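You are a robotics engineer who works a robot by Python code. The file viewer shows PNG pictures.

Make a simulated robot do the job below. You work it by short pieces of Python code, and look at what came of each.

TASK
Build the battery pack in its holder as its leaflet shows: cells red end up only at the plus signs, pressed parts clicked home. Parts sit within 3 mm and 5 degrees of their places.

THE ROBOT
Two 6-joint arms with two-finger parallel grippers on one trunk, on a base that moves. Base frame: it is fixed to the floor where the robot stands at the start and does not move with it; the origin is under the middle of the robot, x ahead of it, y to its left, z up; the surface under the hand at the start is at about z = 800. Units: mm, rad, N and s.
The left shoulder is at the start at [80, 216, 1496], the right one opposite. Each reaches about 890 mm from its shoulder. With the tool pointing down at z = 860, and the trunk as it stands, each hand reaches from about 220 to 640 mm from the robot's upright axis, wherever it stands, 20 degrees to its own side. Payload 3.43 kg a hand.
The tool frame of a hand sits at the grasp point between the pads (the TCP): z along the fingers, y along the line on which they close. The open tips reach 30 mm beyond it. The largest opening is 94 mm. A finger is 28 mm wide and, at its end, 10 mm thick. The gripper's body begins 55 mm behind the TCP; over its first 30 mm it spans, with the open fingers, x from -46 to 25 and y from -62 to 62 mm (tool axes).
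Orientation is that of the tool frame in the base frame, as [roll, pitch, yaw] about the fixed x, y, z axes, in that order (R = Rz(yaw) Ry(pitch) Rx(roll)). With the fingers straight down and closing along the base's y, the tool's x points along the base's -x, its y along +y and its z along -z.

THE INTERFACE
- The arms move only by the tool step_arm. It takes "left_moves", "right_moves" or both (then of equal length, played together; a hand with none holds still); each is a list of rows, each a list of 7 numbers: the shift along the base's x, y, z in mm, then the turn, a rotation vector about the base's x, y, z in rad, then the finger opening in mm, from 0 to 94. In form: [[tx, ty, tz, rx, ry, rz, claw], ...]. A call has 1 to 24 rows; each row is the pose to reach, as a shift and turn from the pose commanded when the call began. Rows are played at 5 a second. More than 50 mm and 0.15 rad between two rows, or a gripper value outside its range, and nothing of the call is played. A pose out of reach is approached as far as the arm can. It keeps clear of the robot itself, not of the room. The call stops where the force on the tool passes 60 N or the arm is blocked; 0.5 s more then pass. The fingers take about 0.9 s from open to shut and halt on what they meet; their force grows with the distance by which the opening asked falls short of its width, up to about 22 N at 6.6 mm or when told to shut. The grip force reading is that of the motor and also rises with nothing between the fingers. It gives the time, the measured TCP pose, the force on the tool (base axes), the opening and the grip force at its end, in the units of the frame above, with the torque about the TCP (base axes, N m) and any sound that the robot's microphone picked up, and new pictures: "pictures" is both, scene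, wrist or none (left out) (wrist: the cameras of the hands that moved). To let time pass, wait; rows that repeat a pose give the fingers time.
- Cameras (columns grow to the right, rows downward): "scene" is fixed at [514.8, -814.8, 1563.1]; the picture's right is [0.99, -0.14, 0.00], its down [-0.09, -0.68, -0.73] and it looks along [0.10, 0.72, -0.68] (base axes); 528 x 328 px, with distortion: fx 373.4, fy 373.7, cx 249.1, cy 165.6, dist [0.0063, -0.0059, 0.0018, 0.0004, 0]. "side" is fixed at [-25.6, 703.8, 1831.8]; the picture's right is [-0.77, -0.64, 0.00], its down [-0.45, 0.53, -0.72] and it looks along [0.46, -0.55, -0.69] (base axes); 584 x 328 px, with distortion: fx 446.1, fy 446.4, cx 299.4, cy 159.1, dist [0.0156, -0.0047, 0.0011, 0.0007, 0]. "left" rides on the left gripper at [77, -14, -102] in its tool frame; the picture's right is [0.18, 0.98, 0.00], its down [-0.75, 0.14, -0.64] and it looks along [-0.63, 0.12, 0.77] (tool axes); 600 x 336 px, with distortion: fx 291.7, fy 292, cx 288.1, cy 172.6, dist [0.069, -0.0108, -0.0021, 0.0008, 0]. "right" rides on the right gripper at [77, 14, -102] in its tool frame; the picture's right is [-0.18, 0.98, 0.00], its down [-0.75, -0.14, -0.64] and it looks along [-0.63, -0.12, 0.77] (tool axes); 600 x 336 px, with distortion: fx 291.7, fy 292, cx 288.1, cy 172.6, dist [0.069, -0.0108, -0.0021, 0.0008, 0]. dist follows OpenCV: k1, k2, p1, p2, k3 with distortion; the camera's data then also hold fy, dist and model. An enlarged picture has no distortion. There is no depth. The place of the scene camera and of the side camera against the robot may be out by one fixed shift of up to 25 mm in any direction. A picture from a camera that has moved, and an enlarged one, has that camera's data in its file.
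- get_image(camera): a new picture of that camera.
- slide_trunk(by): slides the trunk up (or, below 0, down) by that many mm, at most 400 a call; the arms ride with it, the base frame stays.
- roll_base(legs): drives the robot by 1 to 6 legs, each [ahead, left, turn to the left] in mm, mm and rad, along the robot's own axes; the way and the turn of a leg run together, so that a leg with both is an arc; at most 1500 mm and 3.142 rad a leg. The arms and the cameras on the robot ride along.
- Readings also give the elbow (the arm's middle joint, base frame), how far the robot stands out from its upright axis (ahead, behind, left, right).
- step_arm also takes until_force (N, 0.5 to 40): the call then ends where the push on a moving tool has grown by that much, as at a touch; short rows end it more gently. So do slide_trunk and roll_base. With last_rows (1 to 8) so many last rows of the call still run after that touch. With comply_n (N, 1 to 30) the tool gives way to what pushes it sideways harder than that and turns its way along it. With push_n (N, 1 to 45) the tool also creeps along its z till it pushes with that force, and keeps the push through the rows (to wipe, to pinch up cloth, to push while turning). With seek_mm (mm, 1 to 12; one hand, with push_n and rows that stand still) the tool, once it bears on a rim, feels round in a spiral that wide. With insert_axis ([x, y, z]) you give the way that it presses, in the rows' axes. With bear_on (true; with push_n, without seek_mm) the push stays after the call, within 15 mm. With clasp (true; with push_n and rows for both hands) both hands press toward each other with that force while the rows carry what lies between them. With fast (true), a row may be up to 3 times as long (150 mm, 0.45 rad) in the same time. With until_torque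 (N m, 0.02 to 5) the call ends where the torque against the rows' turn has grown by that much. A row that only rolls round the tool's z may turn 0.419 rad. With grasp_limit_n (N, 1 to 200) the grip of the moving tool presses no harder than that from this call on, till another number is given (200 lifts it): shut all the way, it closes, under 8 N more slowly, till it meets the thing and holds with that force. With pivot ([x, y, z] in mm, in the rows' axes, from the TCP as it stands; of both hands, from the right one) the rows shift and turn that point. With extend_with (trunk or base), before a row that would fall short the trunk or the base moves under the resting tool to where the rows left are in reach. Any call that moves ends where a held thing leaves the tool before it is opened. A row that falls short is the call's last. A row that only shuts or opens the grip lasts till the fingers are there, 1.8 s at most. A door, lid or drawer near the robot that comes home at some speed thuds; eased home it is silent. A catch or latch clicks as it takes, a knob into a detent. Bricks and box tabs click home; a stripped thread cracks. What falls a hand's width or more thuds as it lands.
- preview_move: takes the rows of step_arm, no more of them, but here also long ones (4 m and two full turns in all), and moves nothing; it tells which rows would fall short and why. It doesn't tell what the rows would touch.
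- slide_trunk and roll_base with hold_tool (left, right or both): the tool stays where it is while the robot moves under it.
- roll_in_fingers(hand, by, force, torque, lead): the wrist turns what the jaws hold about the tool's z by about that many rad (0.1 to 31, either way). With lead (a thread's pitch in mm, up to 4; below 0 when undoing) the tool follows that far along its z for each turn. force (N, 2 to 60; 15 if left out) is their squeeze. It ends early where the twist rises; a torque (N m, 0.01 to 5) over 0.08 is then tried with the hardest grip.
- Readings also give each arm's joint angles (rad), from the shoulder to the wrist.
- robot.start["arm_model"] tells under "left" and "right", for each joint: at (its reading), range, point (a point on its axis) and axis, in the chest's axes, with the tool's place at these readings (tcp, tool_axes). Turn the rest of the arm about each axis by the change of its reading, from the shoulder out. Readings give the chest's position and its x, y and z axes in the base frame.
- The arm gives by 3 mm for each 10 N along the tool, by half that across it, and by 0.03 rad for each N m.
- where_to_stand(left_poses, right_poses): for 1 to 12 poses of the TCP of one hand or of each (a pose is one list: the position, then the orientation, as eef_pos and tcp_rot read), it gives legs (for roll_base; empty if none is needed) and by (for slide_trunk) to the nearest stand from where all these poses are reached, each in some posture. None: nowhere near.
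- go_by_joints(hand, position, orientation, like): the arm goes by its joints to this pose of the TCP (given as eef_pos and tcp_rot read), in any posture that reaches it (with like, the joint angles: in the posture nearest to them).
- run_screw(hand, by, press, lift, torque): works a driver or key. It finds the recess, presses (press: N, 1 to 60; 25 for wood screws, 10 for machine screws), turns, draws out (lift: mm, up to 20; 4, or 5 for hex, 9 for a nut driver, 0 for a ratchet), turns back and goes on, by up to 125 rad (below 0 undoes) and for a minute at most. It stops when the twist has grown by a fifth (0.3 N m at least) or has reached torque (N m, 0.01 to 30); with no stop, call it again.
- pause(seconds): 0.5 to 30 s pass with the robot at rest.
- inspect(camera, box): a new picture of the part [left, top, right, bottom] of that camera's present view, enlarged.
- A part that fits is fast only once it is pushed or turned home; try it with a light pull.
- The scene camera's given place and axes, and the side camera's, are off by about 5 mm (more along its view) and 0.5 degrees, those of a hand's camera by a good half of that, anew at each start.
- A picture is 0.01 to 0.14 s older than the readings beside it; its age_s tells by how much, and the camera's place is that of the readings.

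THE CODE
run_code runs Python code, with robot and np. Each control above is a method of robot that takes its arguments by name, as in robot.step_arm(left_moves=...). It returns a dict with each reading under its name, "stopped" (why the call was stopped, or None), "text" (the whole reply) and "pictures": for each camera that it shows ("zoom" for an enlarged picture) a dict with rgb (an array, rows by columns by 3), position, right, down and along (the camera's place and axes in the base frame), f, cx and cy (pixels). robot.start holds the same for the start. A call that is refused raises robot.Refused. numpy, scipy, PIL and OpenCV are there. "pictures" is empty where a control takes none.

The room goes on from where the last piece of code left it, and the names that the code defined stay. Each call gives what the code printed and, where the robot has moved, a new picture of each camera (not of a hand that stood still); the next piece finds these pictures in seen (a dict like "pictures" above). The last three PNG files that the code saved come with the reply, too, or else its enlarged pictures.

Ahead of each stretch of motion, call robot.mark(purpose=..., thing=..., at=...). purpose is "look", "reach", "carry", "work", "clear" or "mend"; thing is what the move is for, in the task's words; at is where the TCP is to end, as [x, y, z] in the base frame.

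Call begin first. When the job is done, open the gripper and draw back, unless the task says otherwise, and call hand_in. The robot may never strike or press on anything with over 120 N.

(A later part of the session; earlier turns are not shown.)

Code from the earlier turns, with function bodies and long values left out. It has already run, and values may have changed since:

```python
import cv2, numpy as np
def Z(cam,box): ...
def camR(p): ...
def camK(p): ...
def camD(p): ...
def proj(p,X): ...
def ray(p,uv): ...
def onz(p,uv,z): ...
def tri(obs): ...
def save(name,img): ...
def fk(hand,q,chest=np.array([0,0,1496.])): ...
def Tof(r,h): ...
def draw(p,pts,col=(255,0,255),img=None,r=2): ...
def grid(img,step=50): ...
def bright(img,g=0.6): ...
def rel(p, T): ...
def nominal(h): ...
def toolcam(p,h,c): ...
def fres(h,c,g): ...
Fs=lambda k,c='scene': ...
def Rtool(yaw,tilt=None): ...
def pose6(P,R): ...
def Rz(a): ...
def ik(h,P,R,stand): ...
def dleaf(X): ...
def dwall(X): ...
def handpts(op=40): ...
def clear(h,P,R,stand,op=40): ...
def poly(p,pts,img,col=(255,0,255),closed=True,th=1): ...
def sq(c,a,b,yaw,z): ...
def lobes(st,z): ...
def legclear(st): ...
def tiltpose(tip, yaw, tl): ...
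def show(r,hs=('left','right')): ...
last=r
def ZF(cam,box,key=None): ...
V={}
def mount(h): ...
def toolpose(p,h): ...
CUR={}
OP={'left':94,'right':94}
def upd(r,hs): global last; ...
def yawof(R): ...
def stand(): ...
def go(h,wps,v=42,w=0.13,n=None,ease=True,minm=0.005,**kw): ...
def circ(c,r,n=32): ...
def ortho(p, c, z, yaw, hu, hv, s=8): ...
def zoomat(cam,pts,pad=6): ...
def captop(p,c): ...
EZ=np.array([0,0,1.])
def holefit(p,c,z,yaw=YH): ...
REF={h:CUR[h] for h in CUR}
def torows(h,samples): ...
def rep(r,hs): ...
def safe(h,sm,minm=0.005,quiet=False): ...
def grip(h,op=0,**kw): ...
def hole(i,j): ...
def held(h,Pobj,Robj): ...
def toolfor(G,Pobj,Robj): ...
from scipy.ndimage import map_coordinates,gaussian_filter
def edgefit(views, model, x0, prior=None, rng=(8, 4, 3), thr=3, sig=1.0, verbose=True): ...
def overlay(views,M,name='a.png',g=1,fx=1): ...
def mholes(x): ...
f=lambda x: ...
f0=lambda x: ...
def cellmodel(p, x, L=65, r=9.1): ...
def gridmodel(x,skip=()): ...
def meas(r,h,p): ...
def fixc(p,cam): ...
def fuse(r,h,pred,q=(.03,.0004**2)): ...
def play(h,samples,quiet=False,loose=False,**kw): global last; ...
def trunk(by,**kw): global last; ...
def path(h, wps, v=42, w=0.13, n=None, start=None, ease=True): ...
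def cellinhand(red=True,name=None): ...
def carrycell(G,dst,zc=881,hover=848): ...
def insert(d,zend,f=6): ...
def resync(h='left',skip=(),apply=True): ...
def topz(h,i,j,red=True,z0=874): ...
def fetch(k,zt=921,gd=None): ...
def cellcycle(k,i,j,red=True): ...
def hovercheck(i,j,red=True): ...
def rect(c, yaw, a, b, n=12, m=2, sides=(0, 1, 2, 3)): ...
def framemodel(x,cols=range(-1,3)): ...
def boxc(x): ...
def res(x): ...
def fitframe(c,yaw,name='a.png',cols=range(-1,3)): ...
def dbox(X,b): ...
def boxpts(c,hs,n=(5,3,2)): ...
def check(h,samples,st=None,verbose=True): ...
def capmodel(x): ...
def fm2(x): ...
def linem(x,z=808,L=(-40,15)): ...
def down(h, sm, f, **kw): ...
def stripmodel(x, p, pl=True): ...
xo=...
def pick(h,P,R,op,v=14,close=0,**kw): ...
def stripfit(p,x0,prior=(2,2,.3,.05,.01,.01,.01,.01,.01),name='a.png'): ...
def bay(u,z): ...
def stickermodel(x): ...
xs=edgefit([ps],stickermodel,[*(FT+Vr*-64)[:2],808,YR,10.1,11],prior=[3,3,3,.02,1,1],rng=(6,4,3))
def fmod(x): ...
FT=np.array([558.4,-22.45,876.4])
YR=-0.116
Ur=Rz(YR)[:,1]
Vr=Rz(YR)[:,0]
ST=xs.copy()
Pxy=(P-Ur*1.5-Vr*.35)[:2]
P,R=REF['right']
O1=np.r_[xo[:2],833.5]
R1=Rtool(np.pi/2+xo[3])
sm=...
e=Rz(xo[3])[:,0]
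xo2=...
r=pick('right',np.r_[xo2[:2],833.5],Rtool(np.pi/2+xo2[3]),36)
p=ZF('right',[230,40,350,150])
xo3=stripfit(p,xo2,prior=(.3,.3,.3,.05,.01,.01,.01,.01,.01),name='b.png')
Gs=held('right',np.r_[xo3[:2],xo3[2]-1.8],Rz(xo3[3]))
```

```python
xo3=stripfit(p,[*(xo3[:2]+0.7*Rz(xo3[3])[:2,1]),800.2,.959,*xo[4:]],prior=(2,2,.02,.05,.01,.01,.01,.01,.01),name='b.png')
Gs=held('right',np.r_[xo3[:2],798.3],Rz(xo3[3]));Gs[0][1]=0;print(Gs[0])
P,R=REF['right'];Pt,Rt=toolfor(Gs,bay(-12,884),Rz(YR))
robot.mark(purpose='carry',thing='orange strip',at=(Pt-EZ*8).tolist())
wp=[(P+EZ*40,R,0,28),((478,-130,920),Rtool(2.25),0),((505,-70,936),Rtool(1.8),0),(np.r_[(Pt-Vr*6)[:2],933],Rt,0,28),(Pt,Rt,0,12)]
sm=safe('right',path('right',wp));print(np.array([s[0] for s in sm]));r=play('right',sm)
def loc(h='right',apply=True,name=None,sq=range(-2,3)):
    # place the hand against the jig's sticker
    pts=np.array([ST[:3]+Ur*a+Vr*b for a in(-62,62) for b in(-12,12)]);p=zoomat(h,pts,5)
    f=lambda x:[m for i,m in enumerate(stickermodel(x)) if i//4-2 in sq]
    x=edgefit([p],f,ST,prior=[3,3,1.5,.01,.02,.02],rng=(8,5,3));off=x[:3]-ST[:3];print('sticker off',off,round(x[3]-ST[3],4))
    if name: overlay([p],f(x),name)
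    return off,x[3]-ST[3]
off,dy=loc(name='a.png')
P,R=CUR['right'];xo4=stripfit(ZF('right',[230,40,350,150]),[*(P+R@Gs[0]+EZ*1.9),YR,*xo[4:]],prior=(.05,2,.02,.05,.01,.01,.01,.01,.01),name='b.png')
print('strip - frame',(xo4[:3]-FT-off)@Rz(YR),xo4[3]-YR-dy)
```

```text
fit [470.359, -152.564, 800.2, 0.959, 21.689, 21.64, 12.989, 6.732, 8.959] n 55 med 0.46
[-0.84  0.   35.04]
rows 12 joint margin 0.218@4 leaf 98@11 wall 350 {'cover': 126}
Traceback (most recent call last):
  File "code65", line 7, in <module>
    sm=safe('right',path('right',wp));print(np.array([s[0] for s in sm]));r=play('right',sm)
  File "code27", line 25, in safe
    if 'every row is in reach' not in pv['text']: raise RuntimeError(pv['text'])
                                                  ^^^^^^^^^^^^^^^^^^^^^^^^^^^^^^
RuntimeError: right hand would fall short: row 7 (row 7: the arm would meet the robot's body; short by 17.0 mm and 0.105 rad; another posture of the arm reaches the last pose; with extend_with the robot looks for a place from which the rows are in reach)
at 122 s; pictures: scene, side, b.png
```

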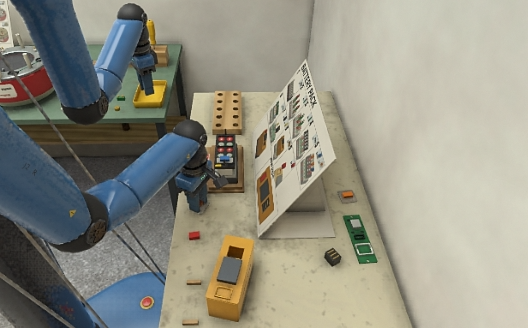

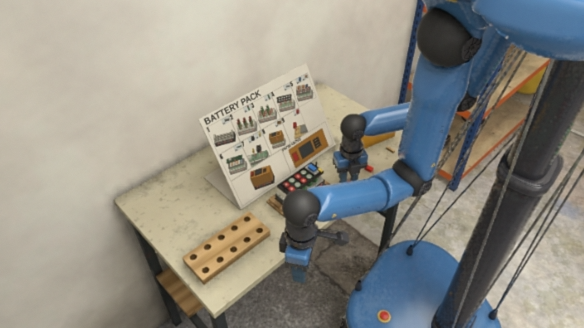

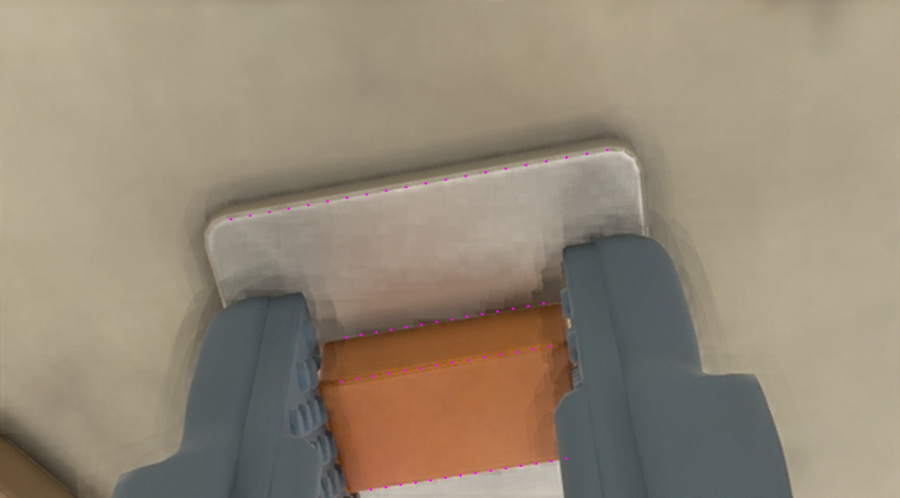

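```python
P,R=REF['right']
wp=[(P+EZ*40,R,0,28),((490,-142,925),Rtool(2.25),0),((530,-92,944),Rtool(1.8),0),(np.r_[(Pt-Ur*5)[:2],938],Rt,0,28),(np.r_[Pt[:2],928],Rt,0,14),(Pt,Rt,0,12)]
sm=safe('right',path('right',wp));print(np.array([s[0] for s in sm]));r=play('right',sm)
def loc(h='right',apply=True,name=None,sq=range(-2,3)):
    # place the hand against the jig's sticker
    pts=np.array([ST[:3]+Ur*a+Vr*b for a in(-62,62) for b in(-12,12)]);p=zoomat(h,pts,5)
    f=lambda x:[m for i,m in enumerate(stickermodel(x)) if i//4-2 in sq]
    x=edgefit([p],f,ST,prior=[3,3,1.5,.01,.02,.02],rng=(8,5,3));off=x[:3]-ST[:3];print('sticker off',off,round(x[3]-ST[3],4))
    if name: overlay([p],f(x),name)
    return off,x[3]-ST[3]
off,dy=loc(name='a.png')
P,R=CUR['right'];xo4=stripfit(ZF('right',[230,40,350,150]),[*(P+R@Gs[0]+EZ*1.9),YR,*xo[4:]],prior=(.05,2,.02,.05,.01,.01,.01,.01,.01),name='b.png')
print('strip - frame',(xo4[:3]-FT-off)@Rz(YR),xo4[3]-YR-dy)
```

```text
rows 13 joint margin 0.195@5 leaf 98@12 wall 350 {'cover': 126}
[[ 471.07 -153.03  850.88]
 [ 471.15 -152.99  876.12]
 [ 477.4  -149.74  902.42]
 [ 487.98 -143.43  922.72]
 [ 497.83 -134.93  931.48]
 [ 508.85 -122.12  938.16]
 [ 520.14 -106.81  942.55]
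 [ 530.67  -90.94  944.  ]
 [ 542.16  -71.2   943.13]
 [ 552.56  -50.71  940.8 ]
 [ 556.58  -38.45  936.43]
 [ 556.94  -35.22  924.01]
 [ 556.94  -35.22  919.04]]
t 124.7 stopped: None
  right [556.9 -35.2 919.2] yaw 1.455 z-axis [   -1.     1. -1000.] F [0.1, 0.1, -0.5] T [-0.01, 0.0, 0.03] op 25.0 22.0
    resid [-0.2  0.   0.6] [ 2. -1. -0.]
fit [494.056, -14.639, 807.334, -0.117, 10.076, 10.855] n 107 med 0.23
sticker off [-0.69  0.18 -0.26] 0.0002
fit [556.968, -34.418, 886.021, -0.112, 21.689, 21.64, 12.989, 6.732, 8.959] n 57 med 0.71
strip - frame [  0.67 -12.15   9.88] 0.0035382870207341793
at 125 s; pictures: scene, right, side, a.png, b.png
```

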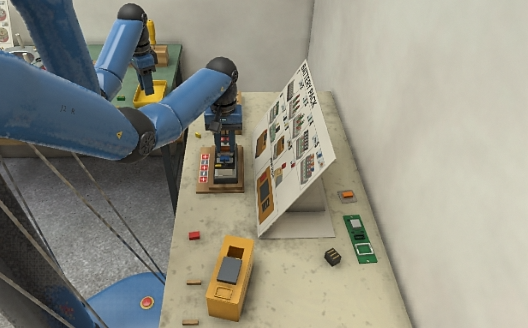

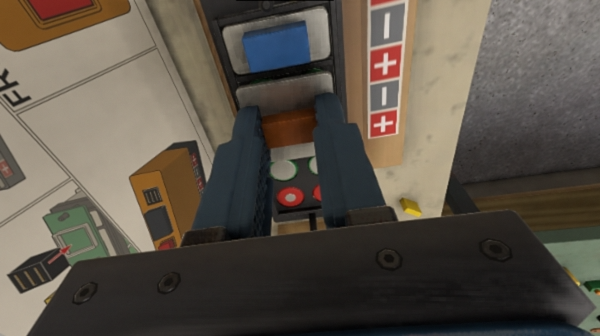

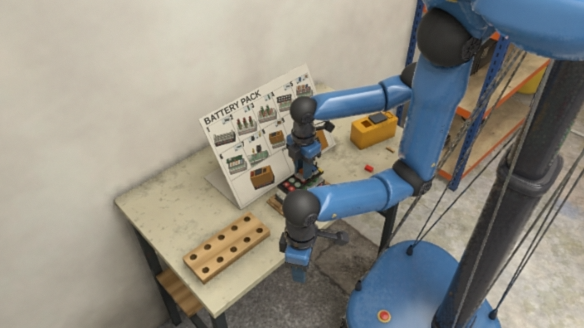

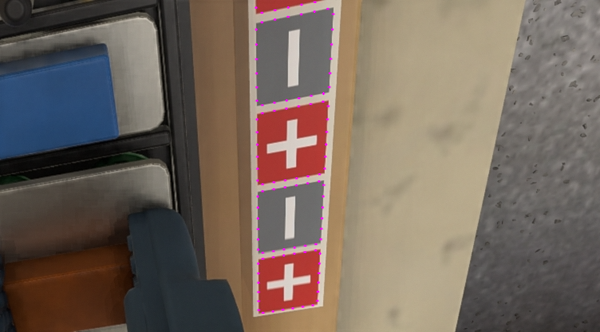

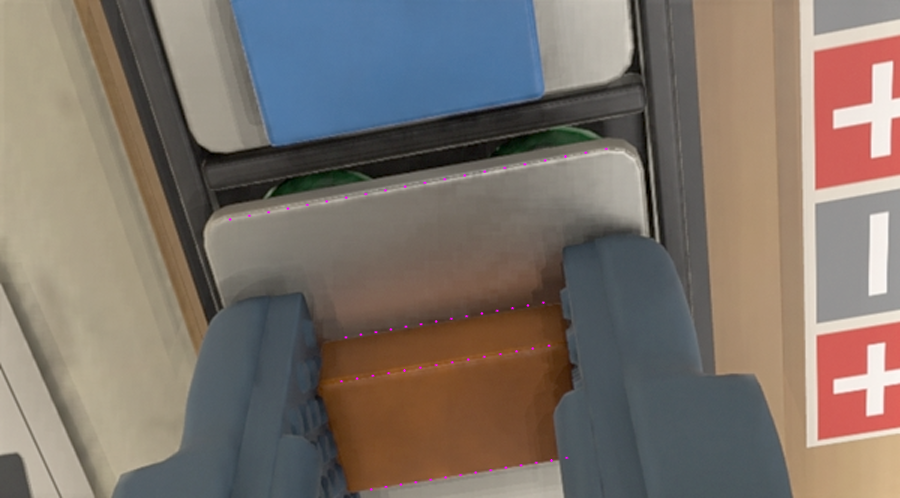

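```python
P,R=REF['right'];Pxy=(P+Ur*0.15-Vr*.5)[:2]
r=down('right',[(np.r_[Pxy,z],Rz(-.002)@R,0) for z in(917,914.5,912.5,911.0)],4)
save('a.png',cv2.resize(bright(ZF('right',[205,0,365,190])['rgb'],.6),None,fx=1.6,fy=1.6))
# plan the far strip
def far(tip,yaw,tl,zc,op=36):
    P,R=tiltpose(tip,yaw,tl);st=(156,-272,.002,zc);c=clear('right',P,R,st,op)
    if c is None: return None
    X=handpts(op)[:,:3]@R.T+P
    return 'm %.2f leaf %.0f wall %.0f D %.0f'%(c['m'],c['leaf'],c['wall'],c['D']),c['q'].round(2),c['el'].round()
for k in('Ror2','Rboard'):
    pass
CURs=CUR['right'];CUR['right']=(np.array([774.3,-432.6,1088.8]),Rtool(0))
q=fixc(V['Ror2']|V['Ror2']['raw'] if 'raw' in V['Ror2'] else V['Ror2'],'right');qb=fixc(V['Rboard'],'right');CUR['right']=CURs
h=onz(q,[(272,133),(353,127),(326,243),(262,255)],809);print(h)
pl=onz(q,[(203,100),(416,62),(360,253),(163,290)],800.2);print(pl,pl.mean(0))
bd=onz(qb,[(27,127),(559,55),(526,215),(33,278)],800.5);print(bd,bd.mean(0))
```

```text
t 125.8 stopped: stopped in row 3 (right hand): the force on the tool changed by as much as was asked; the commanded pose now lies on the row's line, as far along as the tool got
  right [556.7 -34.8 915.8] yaw 1.457 z-axis [   -1.     1. -1000.] F [0.5, 0.0, 1.8] T [-0.02, 0.03, 0.0] op 25.0 22.0
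    stopped in row 3 (right hand): the force on the tool changed by as much as was asked; the commanded pose now lies on the row's line, as far along as the tool got
    resid [0.3 0.2 4.8] [0. 1. 4.]
[[ 863.95 -184.19  809.  ]
 [ 865.91 -166.97  809.  ]
 [ 892.4  -165.28  809.  ]
 [ 892.64 -179.04  809.  ]]
[[ 857.31 -195.7   800.2 ]
 [ 857.56 -151.53  800.2 ]
 [ 900.96 -150.63  800.2 ]
 [ 901.78 -194.47  800.2 ]] [ 879.4  -173.08  800.2 ]
[[ 836.71 -380.26  800.5 ]
 [ 844.4  -237.9   800.5 ]
 [ 888.76 -239.74  800.5 ]
 [ 881.33 -381.93  800.5 ]] [ 862.8  -309.96  800.5 ]
at 126 s; pictures: scene, right, side, a.png
```

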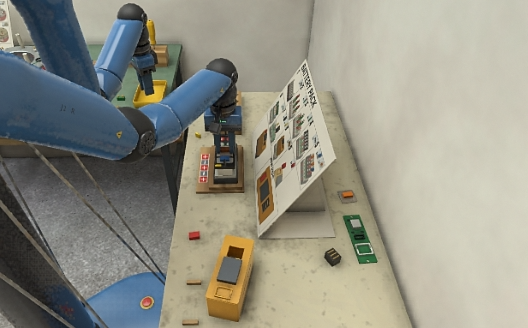

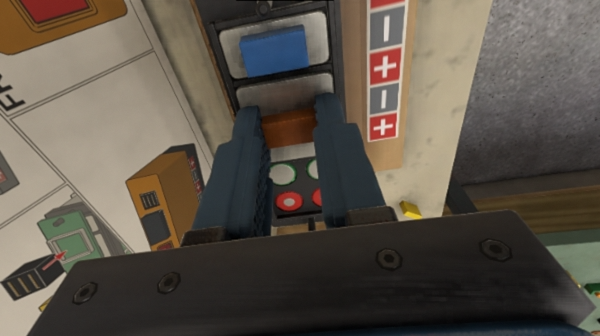

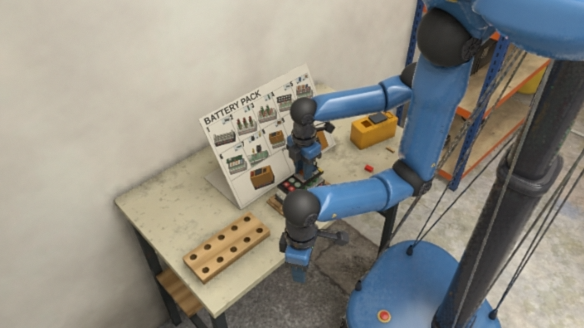

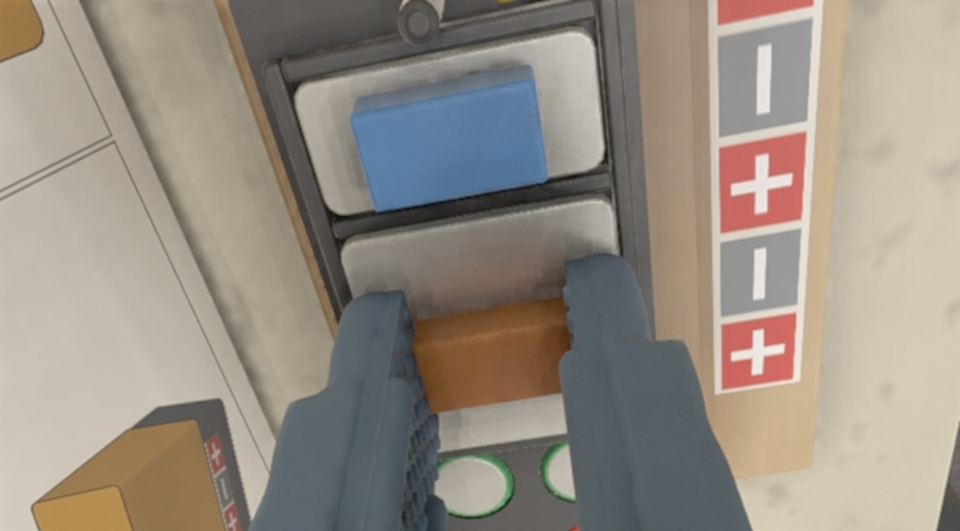

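```python
off,dy=loc()
p=ZF('right',[215,5,355,190]);pa=ZF('right',[222,62,348,133]);pb=ZF('right',[255,125,330,168])
ims=[]
for z in(880.4,):
    im,_=ortho(p,FT[:2]+off[:2]-Ur[:2]*25,z,YR+np.pi/2,34,45,12);ims.append(bright(im,.55))
im=ims[0]
for k in range(-30,31,5):
    cv2.putText(im,str(k),(int(408-k*12)-8,14),0,.4,(255,255,0),1);cv2.line(im,(408-k*12,18),(408-k*12,30),(255,255,0),1)
for k in range(-65,20,5):
    y=int(540-(k+25)*12);cv2.putText(im,str(k),(2,y+4),0,.4,(255,255,0),1);cv2.line(im,(30,y),(45,y),(255,255,0),1)
save('a.png',im);save('b.png',np.vstack([bright(pa['rgb'],.55),bright(pb['rgb'],.55)]))
s=ZF('scene',[208,148,248,173]);save('c.png',cv2.resize(bright(s['rgb'],.6),None,fx=1.5,fy=1.5))
```

```text
fit [494.71, -13.861, 807.339, -0.118, 10.073, 10.855] n 109 med 0.22
sticker off [-0.04  0.96 -0.25] -0.0009
at 126 s; pictures: a.png, b.png, c.png
```

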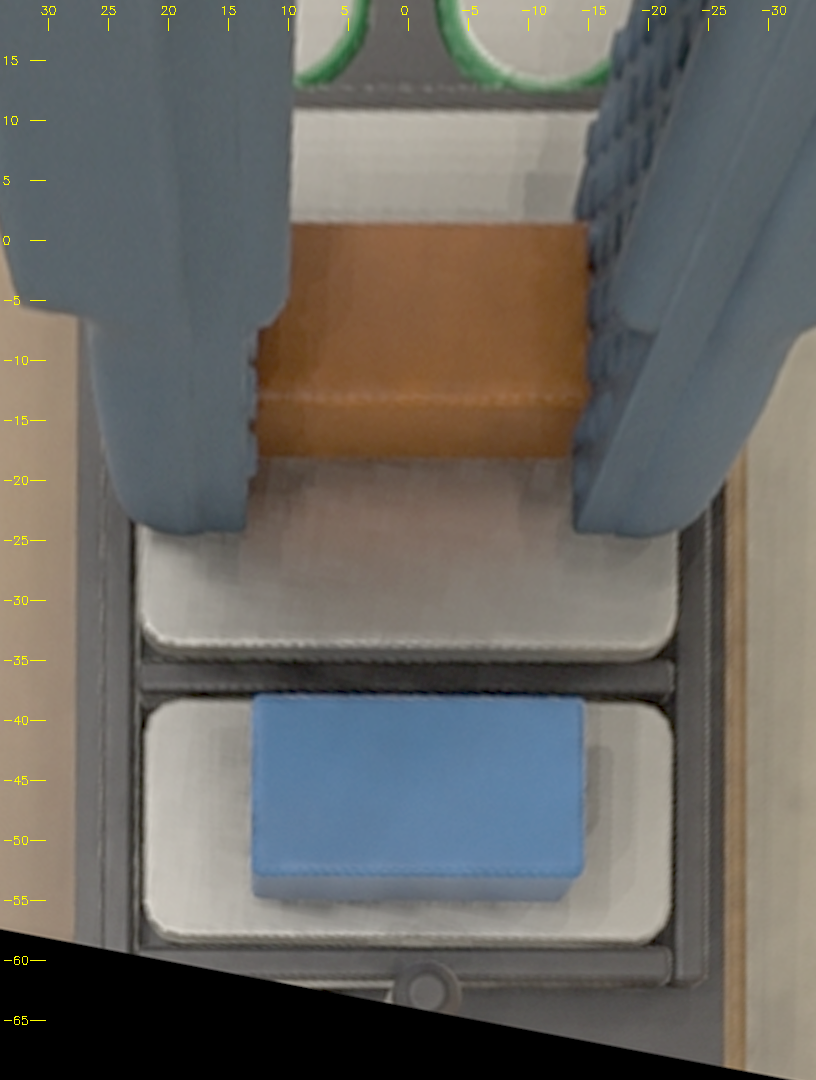

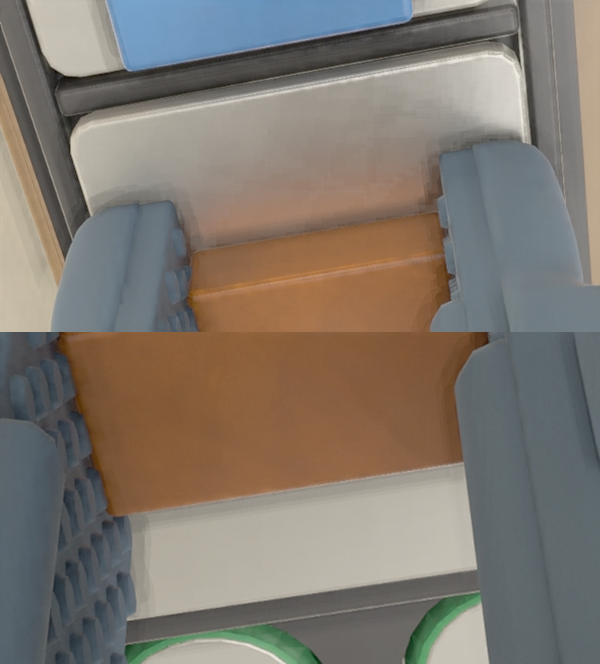

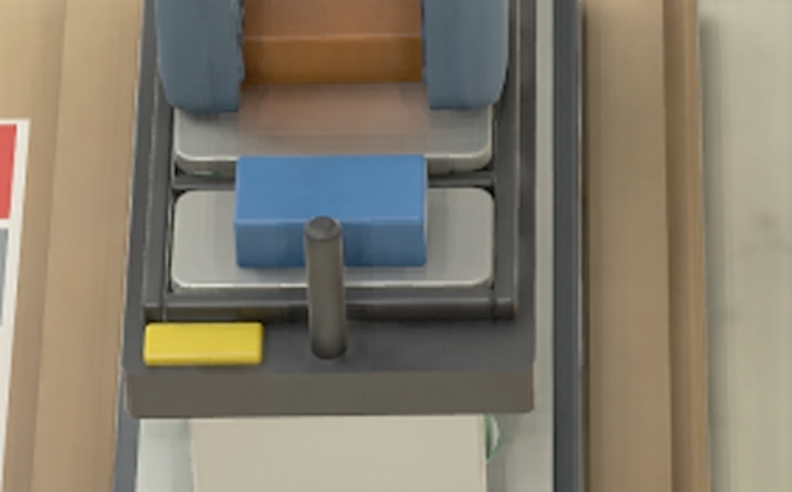

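```python
robot.mark(purpose='mend',thing='orange strip',at=[557,-35,911.5])
P,R=REF['right'];Pxy=(P+Vr*.55)[:2]
r=down('right',[(np.r_[Pxy,z],R,0) for z in(916.8,915,913,911.3)],5)
off,dy=loc()
save('a.png',cv2.resize(bright(ZF('right',[205,0,365,190])['rgb'],.6),None,fx=1.6,fy=1.6))
```

```text
t 127.3 stopped: stopped in row 4 (right hand): the force on the tool changed by as much as was asked; the commanded pose now lies on the row's line, as far along as the tool got
  right [555.5 -34.7 914.6] yaw 1.457 z-axis [    0.     1. -1000.] F [-0.4, -0.1, -0.3] T [0.04, 0.0, 0.01] op 25.0 22.2
    stopped in row 4 (right hand): the force on the tool changed by as much as was asked; the commanded pose now lies on the row's line, as far along as the tool got
    resid [-1.5  0.3  3.3] [ 1. -1.  4.]
fit [494.825, -14.241, 806.762, -0.118, 10.075, 10.856] n 109 med 0.21
sticker off [ 0.08  0.58 -0.83] -0.0009
at 127 s; pictures: scene, side, a.png
```

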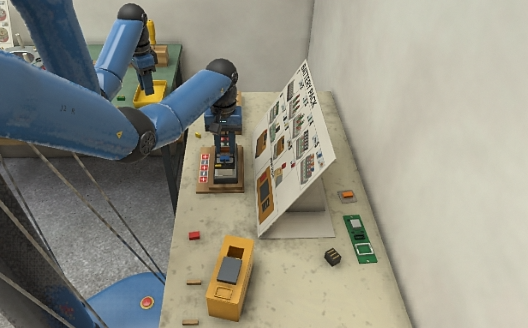

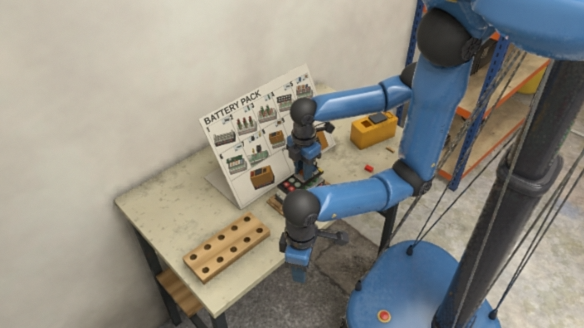

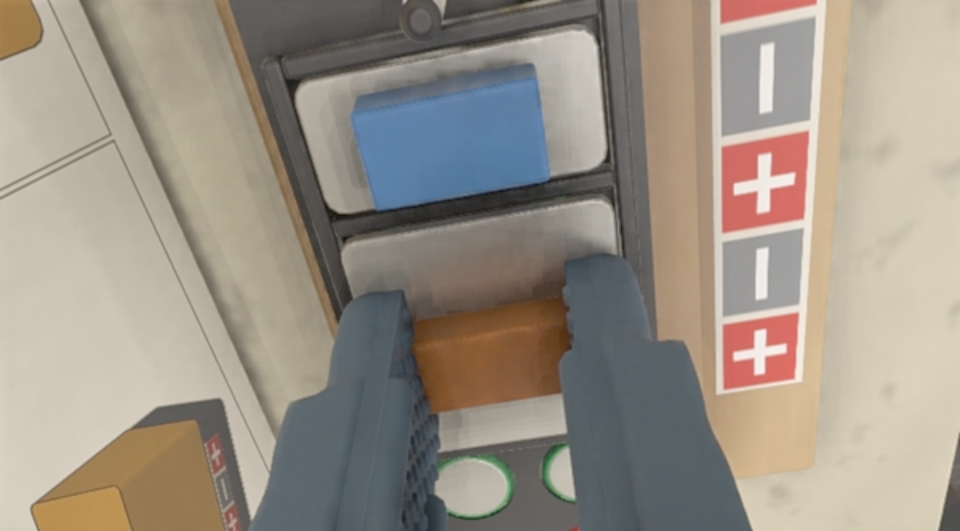

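```python
A=ZF('right',[205,55,305,111]);B=ZF('right',[270,45,370,101]);C=ZF('right',[245,125,345,181])
s=ZF('side',[290,160,338,187])
save('a.png',np.vstack([np.hstack([bright(A['rgb'],.5),bright(B['rgb'],.5)]),np.hstack([bright(C['rgb'],.5),np.pad(bright(s['rgb'],.6),((0,4),(0,16),(0,0)))[:C['rgb'].shape[0]]])]))
cen=FT[:2]+off[:2]
def prof(p,z,axis,at,rng_,w=3):
    t=np.arange(*rng_,0.1);acc=0
    for d in np.linspace(-w,w,13):
        X=np.r_[cen,z]+(t[:,None]*Ur+(at+d)*Vr if axis=='u' else t[:,None]*Vr+(at+d)*Ur);u=proj(p,X)
        acc=acc+map_coordinates(p['rgb'].astype(float).mean(2),[u[:,1],u[:,0]],order=1)
    return t,acc/13
def edges(t,v,thr=1.5):
    from scipy.ndimage import gaussian_filter1d as gf
    g=gf(v,1.2,order=1)*10;i=[k for k in range(1,len(g)-1) if abs(g[k])>abs(g[k-1]) and abs(g[k])>=abs(g[k+1]) and abs(g[k])>thr*5]
    return [(round(float(t[k]),1),int(g[k])) for k in i]
print('camera in frame coords',(A['position']-np.r_[cen,0])@Rz(YR))
print('near u (v=+17)',edges(*prof(A,879.4,'u',17,(-42,-30),1.5)))
print('near u (v=-17)',edges(*prof(B,879.4,'u',-17,(-42,-30),1.5)))
print('far u',edges(*prof(C,879.4,'u',0,(5,18),2),1))
print('back v',edges(*prof(A,879.4,'v',-29,(18,30),1.5)))
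print('front v',edges(*prof(B,879.4,'v',-29,(-30,-18),1.5)))
print('back v blue',edges(*prof(A,879.4,'v',-42,(18,30),1.)))
print('front v blue',edges(*prof(B,879.4,'v',-42,(-30,-18),1.)))
```

```text
Traceback (most recent call last):
  File "code70", line 4, in <module>
    save('a.png',np.vstack([np.hstack([bright(A['rgb'],.5),bright(B['rgb'],.5)]),np.hstack([bright(C['rgb'],.5),np.pad(bright(s['rgb'],.6),((0,4),(0,16),(0,0)))[:C['rgb'].shape[0]]])]))
                                                                                 ~~~~~~~~~^^^^^^^^^^^^^^^^^^^^^^^^^^^^^^^^^^^^^^^^^^^^^^^^^^^^^^^^^^^^^^^^^^^^^^^^^^^^^^^^^^^^^^^^^^^^
ValueError: all the input array dimensions except for the concatenation axis must match exactly, but along dimension 0, the array at index 0 has size 332 and the array at index 1 has size 331
at 127 s; pictures: 260_zoom.png, 261_zoom.png, 262_zoom.png
```

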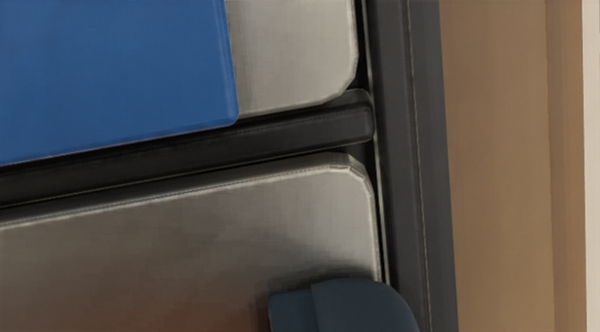

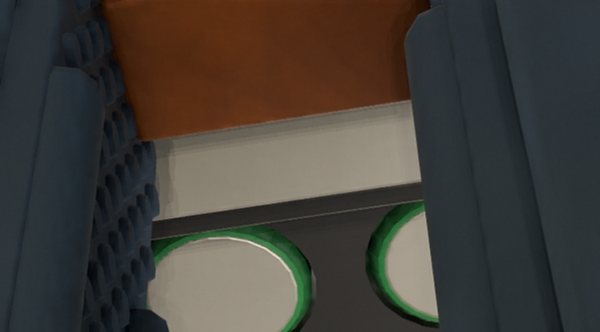

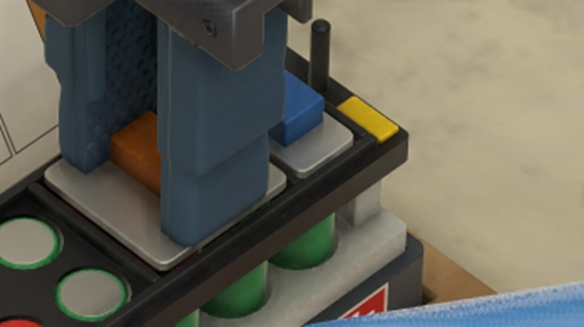

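```python
cen=FT[:2]+off[:2]
def prof(p,z,axis,at,rng_,w=3):
    t=np.arange(*rng_,0.1);acc=0
    for d in np.linspace(-w,w,13):
        X=np.r_[cen,z]+(t[:,None]*Ur+(at+d)*Vr if axis=='u' else t[:,None]*Vr+(at+d)*Ur);u=proj(p,X)
        acc=acc+map_coordinates(p['rgb'].astype(float).mean(2),[u[:,1],u[:,0]],order=1)
    return t,acc/13
def edges(t,v,thr=1.5):
    from scipy.ndimage import gaussian_filter1d as gf
    g=gf(v,1.2,order=1)*10;i=[k for k in range(1,len(g)-1) if abs(g[k])>abs(g[k-1]) and abs(g[k])>=abs(g[k+1]) and abs(g[k])>thr*5]
    return [(round(float(t[k]),1),int(g[k])) for k in i]
print('camera in frame coords',(A['position']-np.r_[cen,0])@Rz(YR))
print('near u (v=+17)',edges(*prof(A,879.4,'u',17,(-42,-30),1.5)))
print('near u (v=-17)',edges(*prof(B,879.4,'u',-17,(-42,-30),1.5)))
print('far u',edges(*prof(C,879.4,'u',0,(5,18),2),1))
print('back v',edges(*prof(A,879.4,'v',-29,(18,30),1.5)))
print('front v',edges(*prof(B,879.4,'v',-29,(-30,-18),1.5)))
print('back v blue',edges(*prof(A,879.4,'v',-43,(18,30),1.)))
print('front v blue',edges(*prof(B,879.4,'v',-43,(-30,-18),1.)))
save('a.png',cv2.resize(bright(A['rgb'],.5),None,fx=1.7,fy=1.7));save('b.png',cv2.resize(bright(B['rgb'],.5),None,fx=1.7,fy=1.7));save('c.png',cv2.resize(bright(s['rgb'],.5),None,fx=1.7,fy=1.7))
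```

```text
camera in frame coords [ -11.95  -85.89 1008.  ]
near u (v=+17) [(-38.4, -250), (-37.4, 67), (-36.8, -24), (-35.3, -36), (-35.0, 11), (-34.6, 85), (-33.8, 152), (-33.1, -77)]
near u (v=-17) [(-38.0, -239), (-37.2, 94), (-36.6, -23), (-35.0, -60), (-34.7, 24), (-34.3, 73), (-33.4, 211), (-32.8, -97)]
far u [(11.0, -243), (11.6, 5), (12.4, 6), (13.0, 63), (13.3, -77), (14.6, 7), (15.0, 8), (15.4, 5)]
back v [(22.2, 38), (22.6, -345), (23.1, 20), (23.3, 20), (24.0, 16), (25.0, 54), (25.3, -142), (25.9, 20), (26.7, 131), (27.1, -23), (27.3, 7), (27.5, -9), (27.8, 16), (28.3, 58), (28.7, -12), (29.1, 38), (29.8, 8)]
front v [(-27.7, -94), (-26.7, -11), (-25.8, 30), (-25.5, -54), (-25.2, 33), (-24.9, -17), (-23.4, -69), (-22.7, 257), (-22.4, -277), (-22.1, 326), (-21.5, -59), (-18.9, -10)]
back v blue [(22.1, -311), (22.6, 78), (23.1, -15), (24.9, 42), (25.2, -124), (25.7, 19), (26.6, 112), (27.1, -24), (27.7, 22), (28.3, 74), (28.6, -22), (29.0, 36), (29.8, 34)]
front v blue [(-29.8, 21), (-29.0, 21), (-28.1, 16), (-27.8, -53), (-27.2, 15), (-26.7, -12), (-26.2, 13), (-25.9, 21), (-25.6, -48), (-25.3, 56), (-24.9, -15), (-23.5, -75), (-22.8, 153), (-22.5, -194), (-22.0, 359), (-21.4, -47), (-19.8, -8), (-18.3, -8)]
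at 127 s; pictures: a.png, b.png, c.png
```

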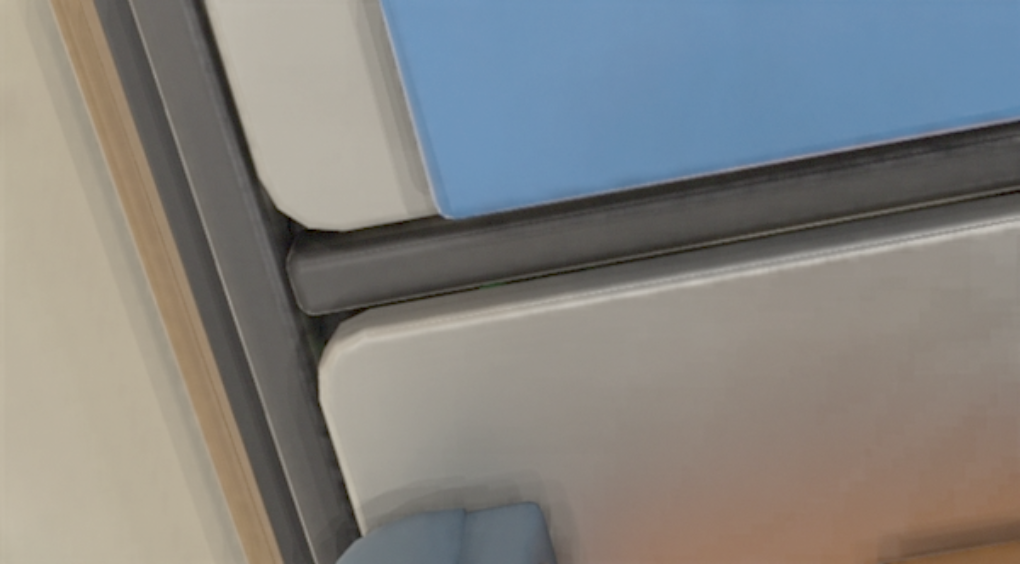

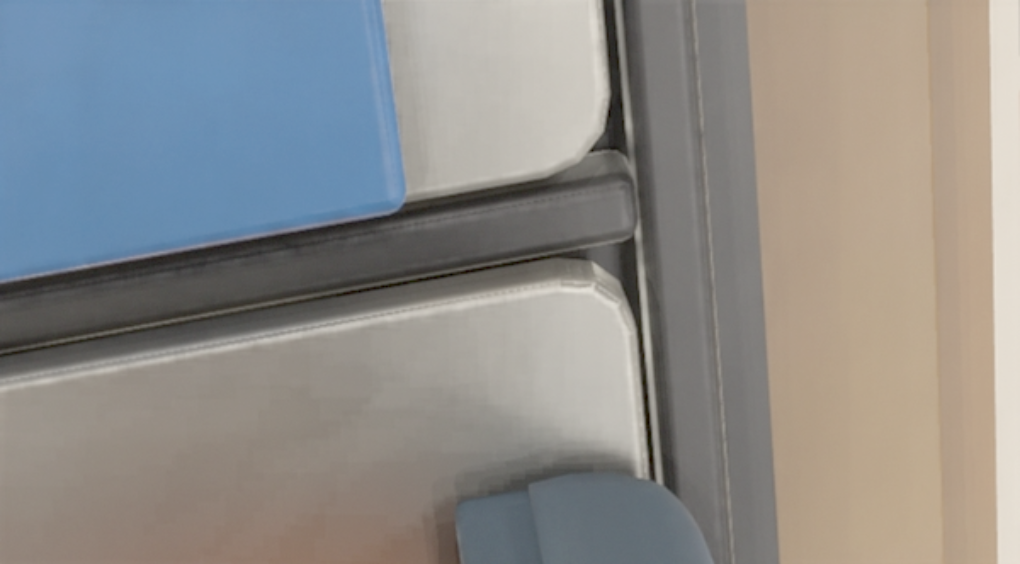

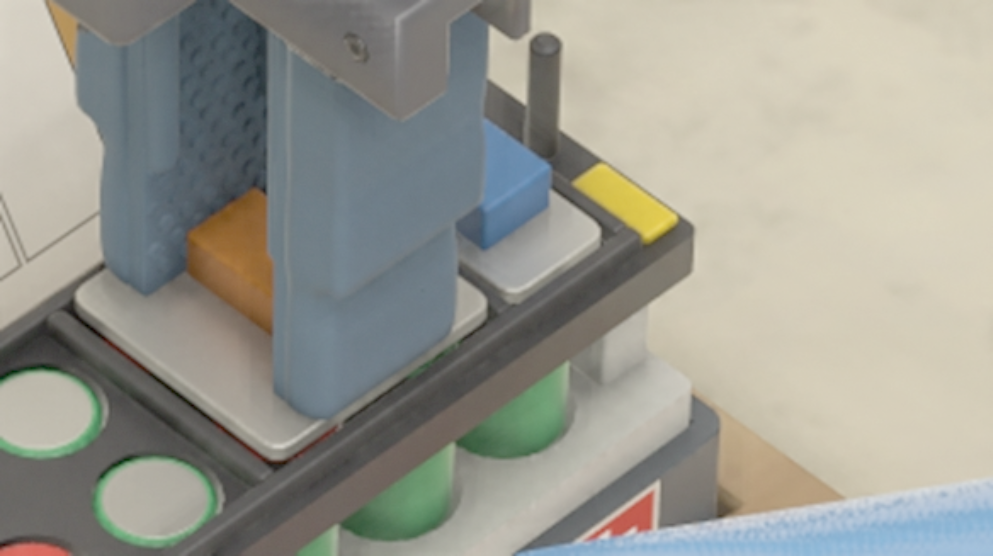

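```python
P,R=REF['right'];P=P+EZ*0.8;REF['right']=CUR['right']=(P,R);Pxy=(P+Ur*.65-Vr*.1)[:2]
r=down('right',[(np.r_[Pxy,z],R,0) for z in(916,914.5,913,911.3)],5)
off,dy=loc()
save('a.png',cv2.resize(bright(ZF('side',[290,160,338,187])['rgb'],.6),None,fx=1.5,fy=1.5))
```

```text
t 128.2 stopped: None
  right [556.8 -34.5 911.8] yaw 1.454 z-axis [   -0.     1. -1000.] F [-0.7, -0.8, 2.6] T [-0.06, 0.04, 0.01] op 25.0 22.2
    heard: snap
    resid [-0.3 -0.1  1.5] [ 1. -1.  3.]
fit [494.471, -14.473, 806.163, -0.119, 10.075, 10.855] n 108 med 0.24
sticker off [-0.27  0.35 -1.43] -0.0014
at 128 s; pictures: scene, side, a.png
```

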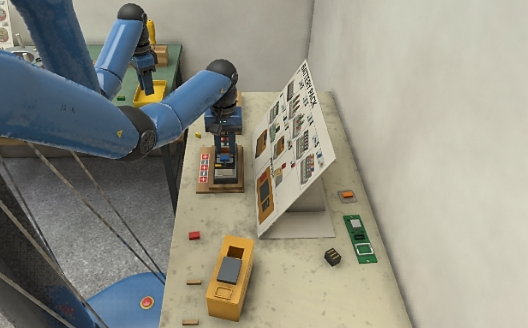

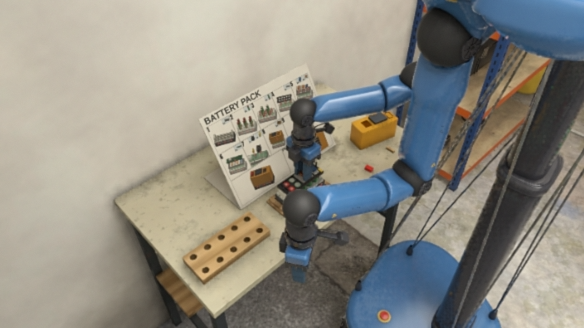

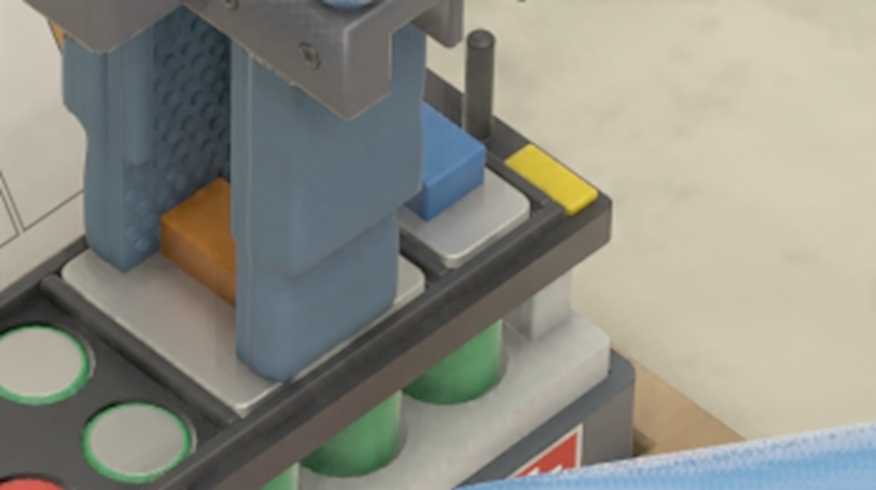

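```python
print(last['text'])
A=ZF('right',[205,10,305,120]);B=ZF('right',[270,0,370,110]);cen=FT[:2]+off[:2]
A1=ZF('right',[205,55,305,111]);B1=ZF('right',[270,45,370,101]);A2=ZF('right',[205,5,305,61]);B2=ZF('right',[265,0,365,56])
print('camera in frame coords',(A['position']-np.r_[cen,0])@Rz(YR))
for n,u,a,b in(('orange',-29,A1,B1),('blue',-42.5,A1,B1),('blue',-53,A2,B2)):
    print(n,u,'back',edges(*prof(a,879.4,'v',u,(20,27),1.),6),'front',edges(*prof(b,879.4,'v',u,(-27,-20),1.),6))
for v,a,a2 in((17.5,A1,A2),(-17.5,B1,B2)): print('u edges',v,edges(*prof(a2,879.4,'u',v,(-64,-54),1),4),edges(*prof(a,879.4,'u',v,(-41,-31),1),4))
save('a.png',np.vstack([np.hstack([bright(A2['rgb'],.5),bright(B2['rgb'],.5)]),np.hstack([bright(A1['rgb'],.5),bright(B1['rgb'],.5)])]))
s=ZF('scene',[208,148,248,173]);save('c.png',cv2.resize(bright(s['rgb'],.6),None,fx=1.5,fy=1.5))
```

```text
time_s: 128.2
left_eef_pos: [335.4, 246.3, 950.8]
left_tcp_rot: [3.139, -0.002, -2.695]
left_ft_force: [0.0, 0.7, 0.3]
left_ft_torque: [-0.01, 0.0, -0.02]
left_opening: 27.7
left_gripper_force: 0.1
left_joint angles: [1.25, -0.086, 0.0, 2.021, -0.003, -1.936, -0.805]
left_elbow: [238.2, -48.8, 1077.6]
right_eef_pos: [556.2, -34.3, 913.1]
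right_tcp_rot: [-3.141, 0.001, -1.685]
right_ft_force: [-0.7, -0.8, 2.6]
right_ft_torque: [-0.06, 0.04, 0.01]
right_opening: 25.0
right_gripper_force: 22.2
right_joint angles: [-0.953, 0.607, 0.0, 0.934, 0.002, -1.539, -0.501]
right_elbow: [374.6, -292.5, 1164.4]
right joints allow a turn about the tool's z of: [3.491, -2.443]
trunk travel left (down, up): [-773.0, 67.0]
robot x, y, heading: [155.7, -270.9, 0.002]
stands out: [454.0, 399.0, 570.0, 383.0]
chest position: [156.6, -270.7, 1440.8]
chest axes: [[1.0, 0.0017, -0.0001], [-0.0017, 1.0, -0.0001], [0.0001, 0.0001, 1.0]]
heard: snap
camera in frame coords [ -11.79  -85.05 1005.16]
orange -29 back [(22.0, -267), (22.5, 47), (24.8, 47), (25.1, -133), (26.5, 136)] front [(-25.4, -48), (-23.3, -72), (-22.6, 182), (-22.3, -247), (-21.7, 315), (-21.1, -61)]
blue -42.5 back [(21.9, -312), (22.4, 83), (24.8, 35), (25.0, -115), (26.5, 111)] front [(-25.5, -50), (-25.2, 49), (-23.4, -70), (-22.7, 159), (-22.4, -212), (-21.9, 400), (-21.3, -52)]
blue -53 back [(21.8, -330), (22.4, 95), (24.7, 31), (25.0, -109), (26.4, 101)] front [(-25.6, -69), (-25.2, 63), (-23.5, -75), (-22.8, 225), (-22.5, -272), (-22.0, 294)]
u edges 17.5 [(-62.8, -23), (-62.3, -23), (-61.9, 25), (-61.4, 48), (-59.2, -53), (-58.9, -32), (-58.3, 220), (-57.6, -25)] [(-38.5, -279), (-37.5, 66), (-36.9, -21), (-35.4, -23), (-35.0, -50), (-33.9, 163), (-33.3, -70)]
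u edges -17.5 [(-61.2, 117), (-59.1, -76), (-58.4, 174), (-57.7, 208)] [(-38.1, -254), (-37.3, 101), (-36.7, -26), (-35.2, -41), (-34.5, 24), (-33.6, 251), (-33.1, -107)]
at 128 s; pictures: a.png, c.png
```

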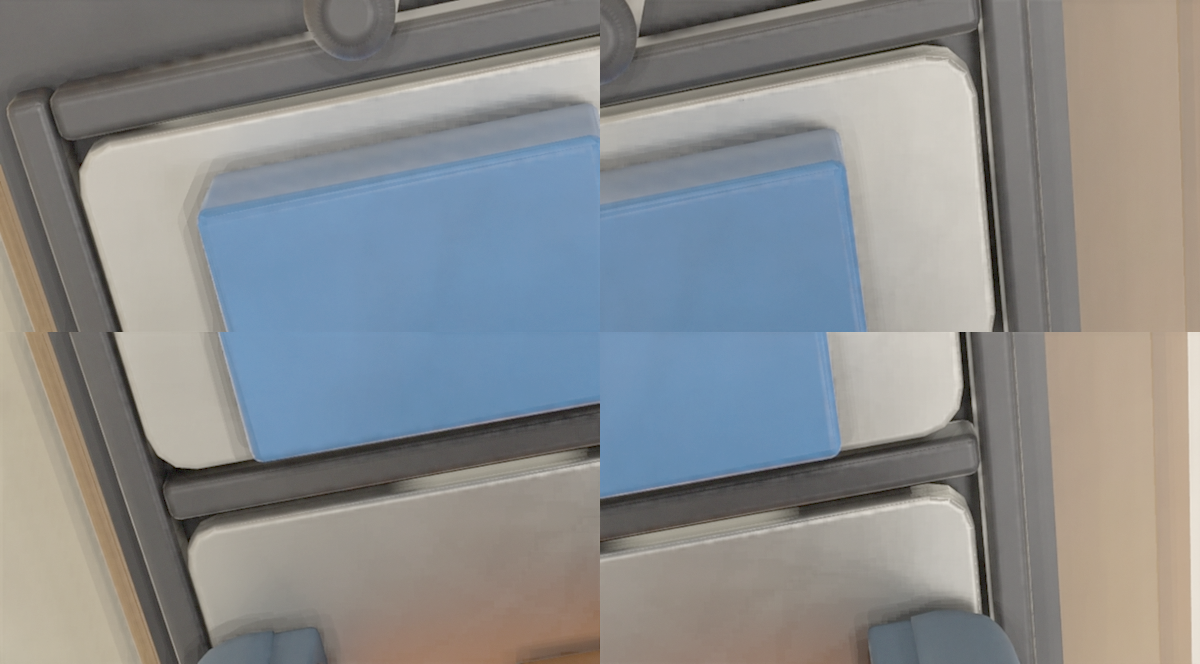

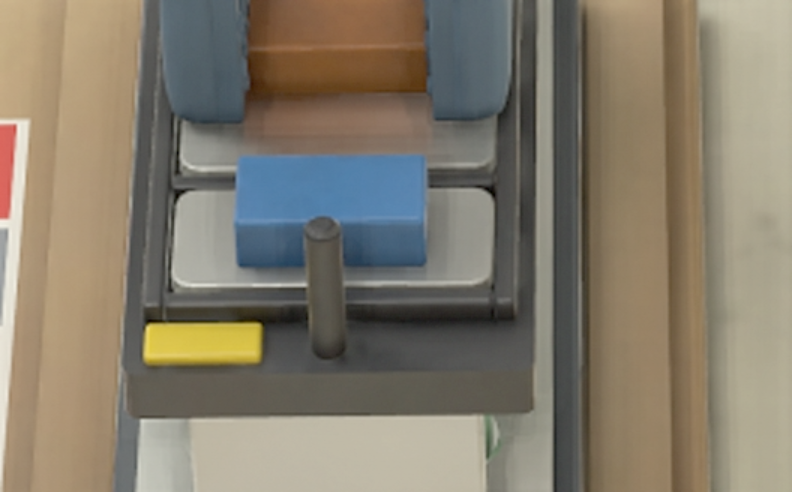

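```python
robot.mark(purpose='work',thing='orange strip',at=(REF['right'][0]+EZ*2.6).tolist())
P,R=REF['right'];r=play('right',[(P+EZ*2.4,R,0)])
off,dy=loc();cen=FT[:2]+off[:2]
A1=ZF('right',[205,55,305,111]);B1=ZF('right',[270,45,370,101])
for n,u,a,b in(('orange',-29,A1,B1),('blue',-42.5,A1,B1)):
    print(n,u,'back',edges(*prof(a,879.4,'v',u,(20,27),1.),6),'front',edges(*prof(b,879.4,'v',u,(-27,-20),1.),6))
s2=ZF('scene',[208,148,248,173]);save('c.png',cv2.resize(np.vstack([bright(s['rgb'],.6),bright(s2['rgb'],.6)]),None,fx=1.5,fy=1.5))
```

```text
t 128.7 stopped: None
  right [556.8 -34.5 913.9] yaw 1.454 z-axis [   -0.     1. -1000.] F [0.8, 1.2, -0.7] T [-0.02, -0.03, 0.0] op 25.0 21.7
    resid [-0.2 -0.  -1.1] [ 0. -1.  2.]
fit [494.504, -14.449, 808.304, -0.118, 10.074, 10.855] n 108 med 0.23
sticker off [-0.24  0.37  0.71] -0.0001
orange -29 back [(22.5, -178), (23.1, 37), (25.5, 50), (25.8, -124)] front [(-25.7, -41), (-23.5, -68), (-22.9, 186), (-22.5, -237), (-21.9, 289), (-21.4, -51)]
blue -42.5 back [(22.5, -300), (23.0, 81), (25.4, 43), (25.7, -118)] front [(-25.5, 41), (-23.7, -67), (-22.9, 218), (-22.6, -273), (-22.1, 370), (-21.5, -33)]
at 129 s; pictures: scene, side, c.png
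```

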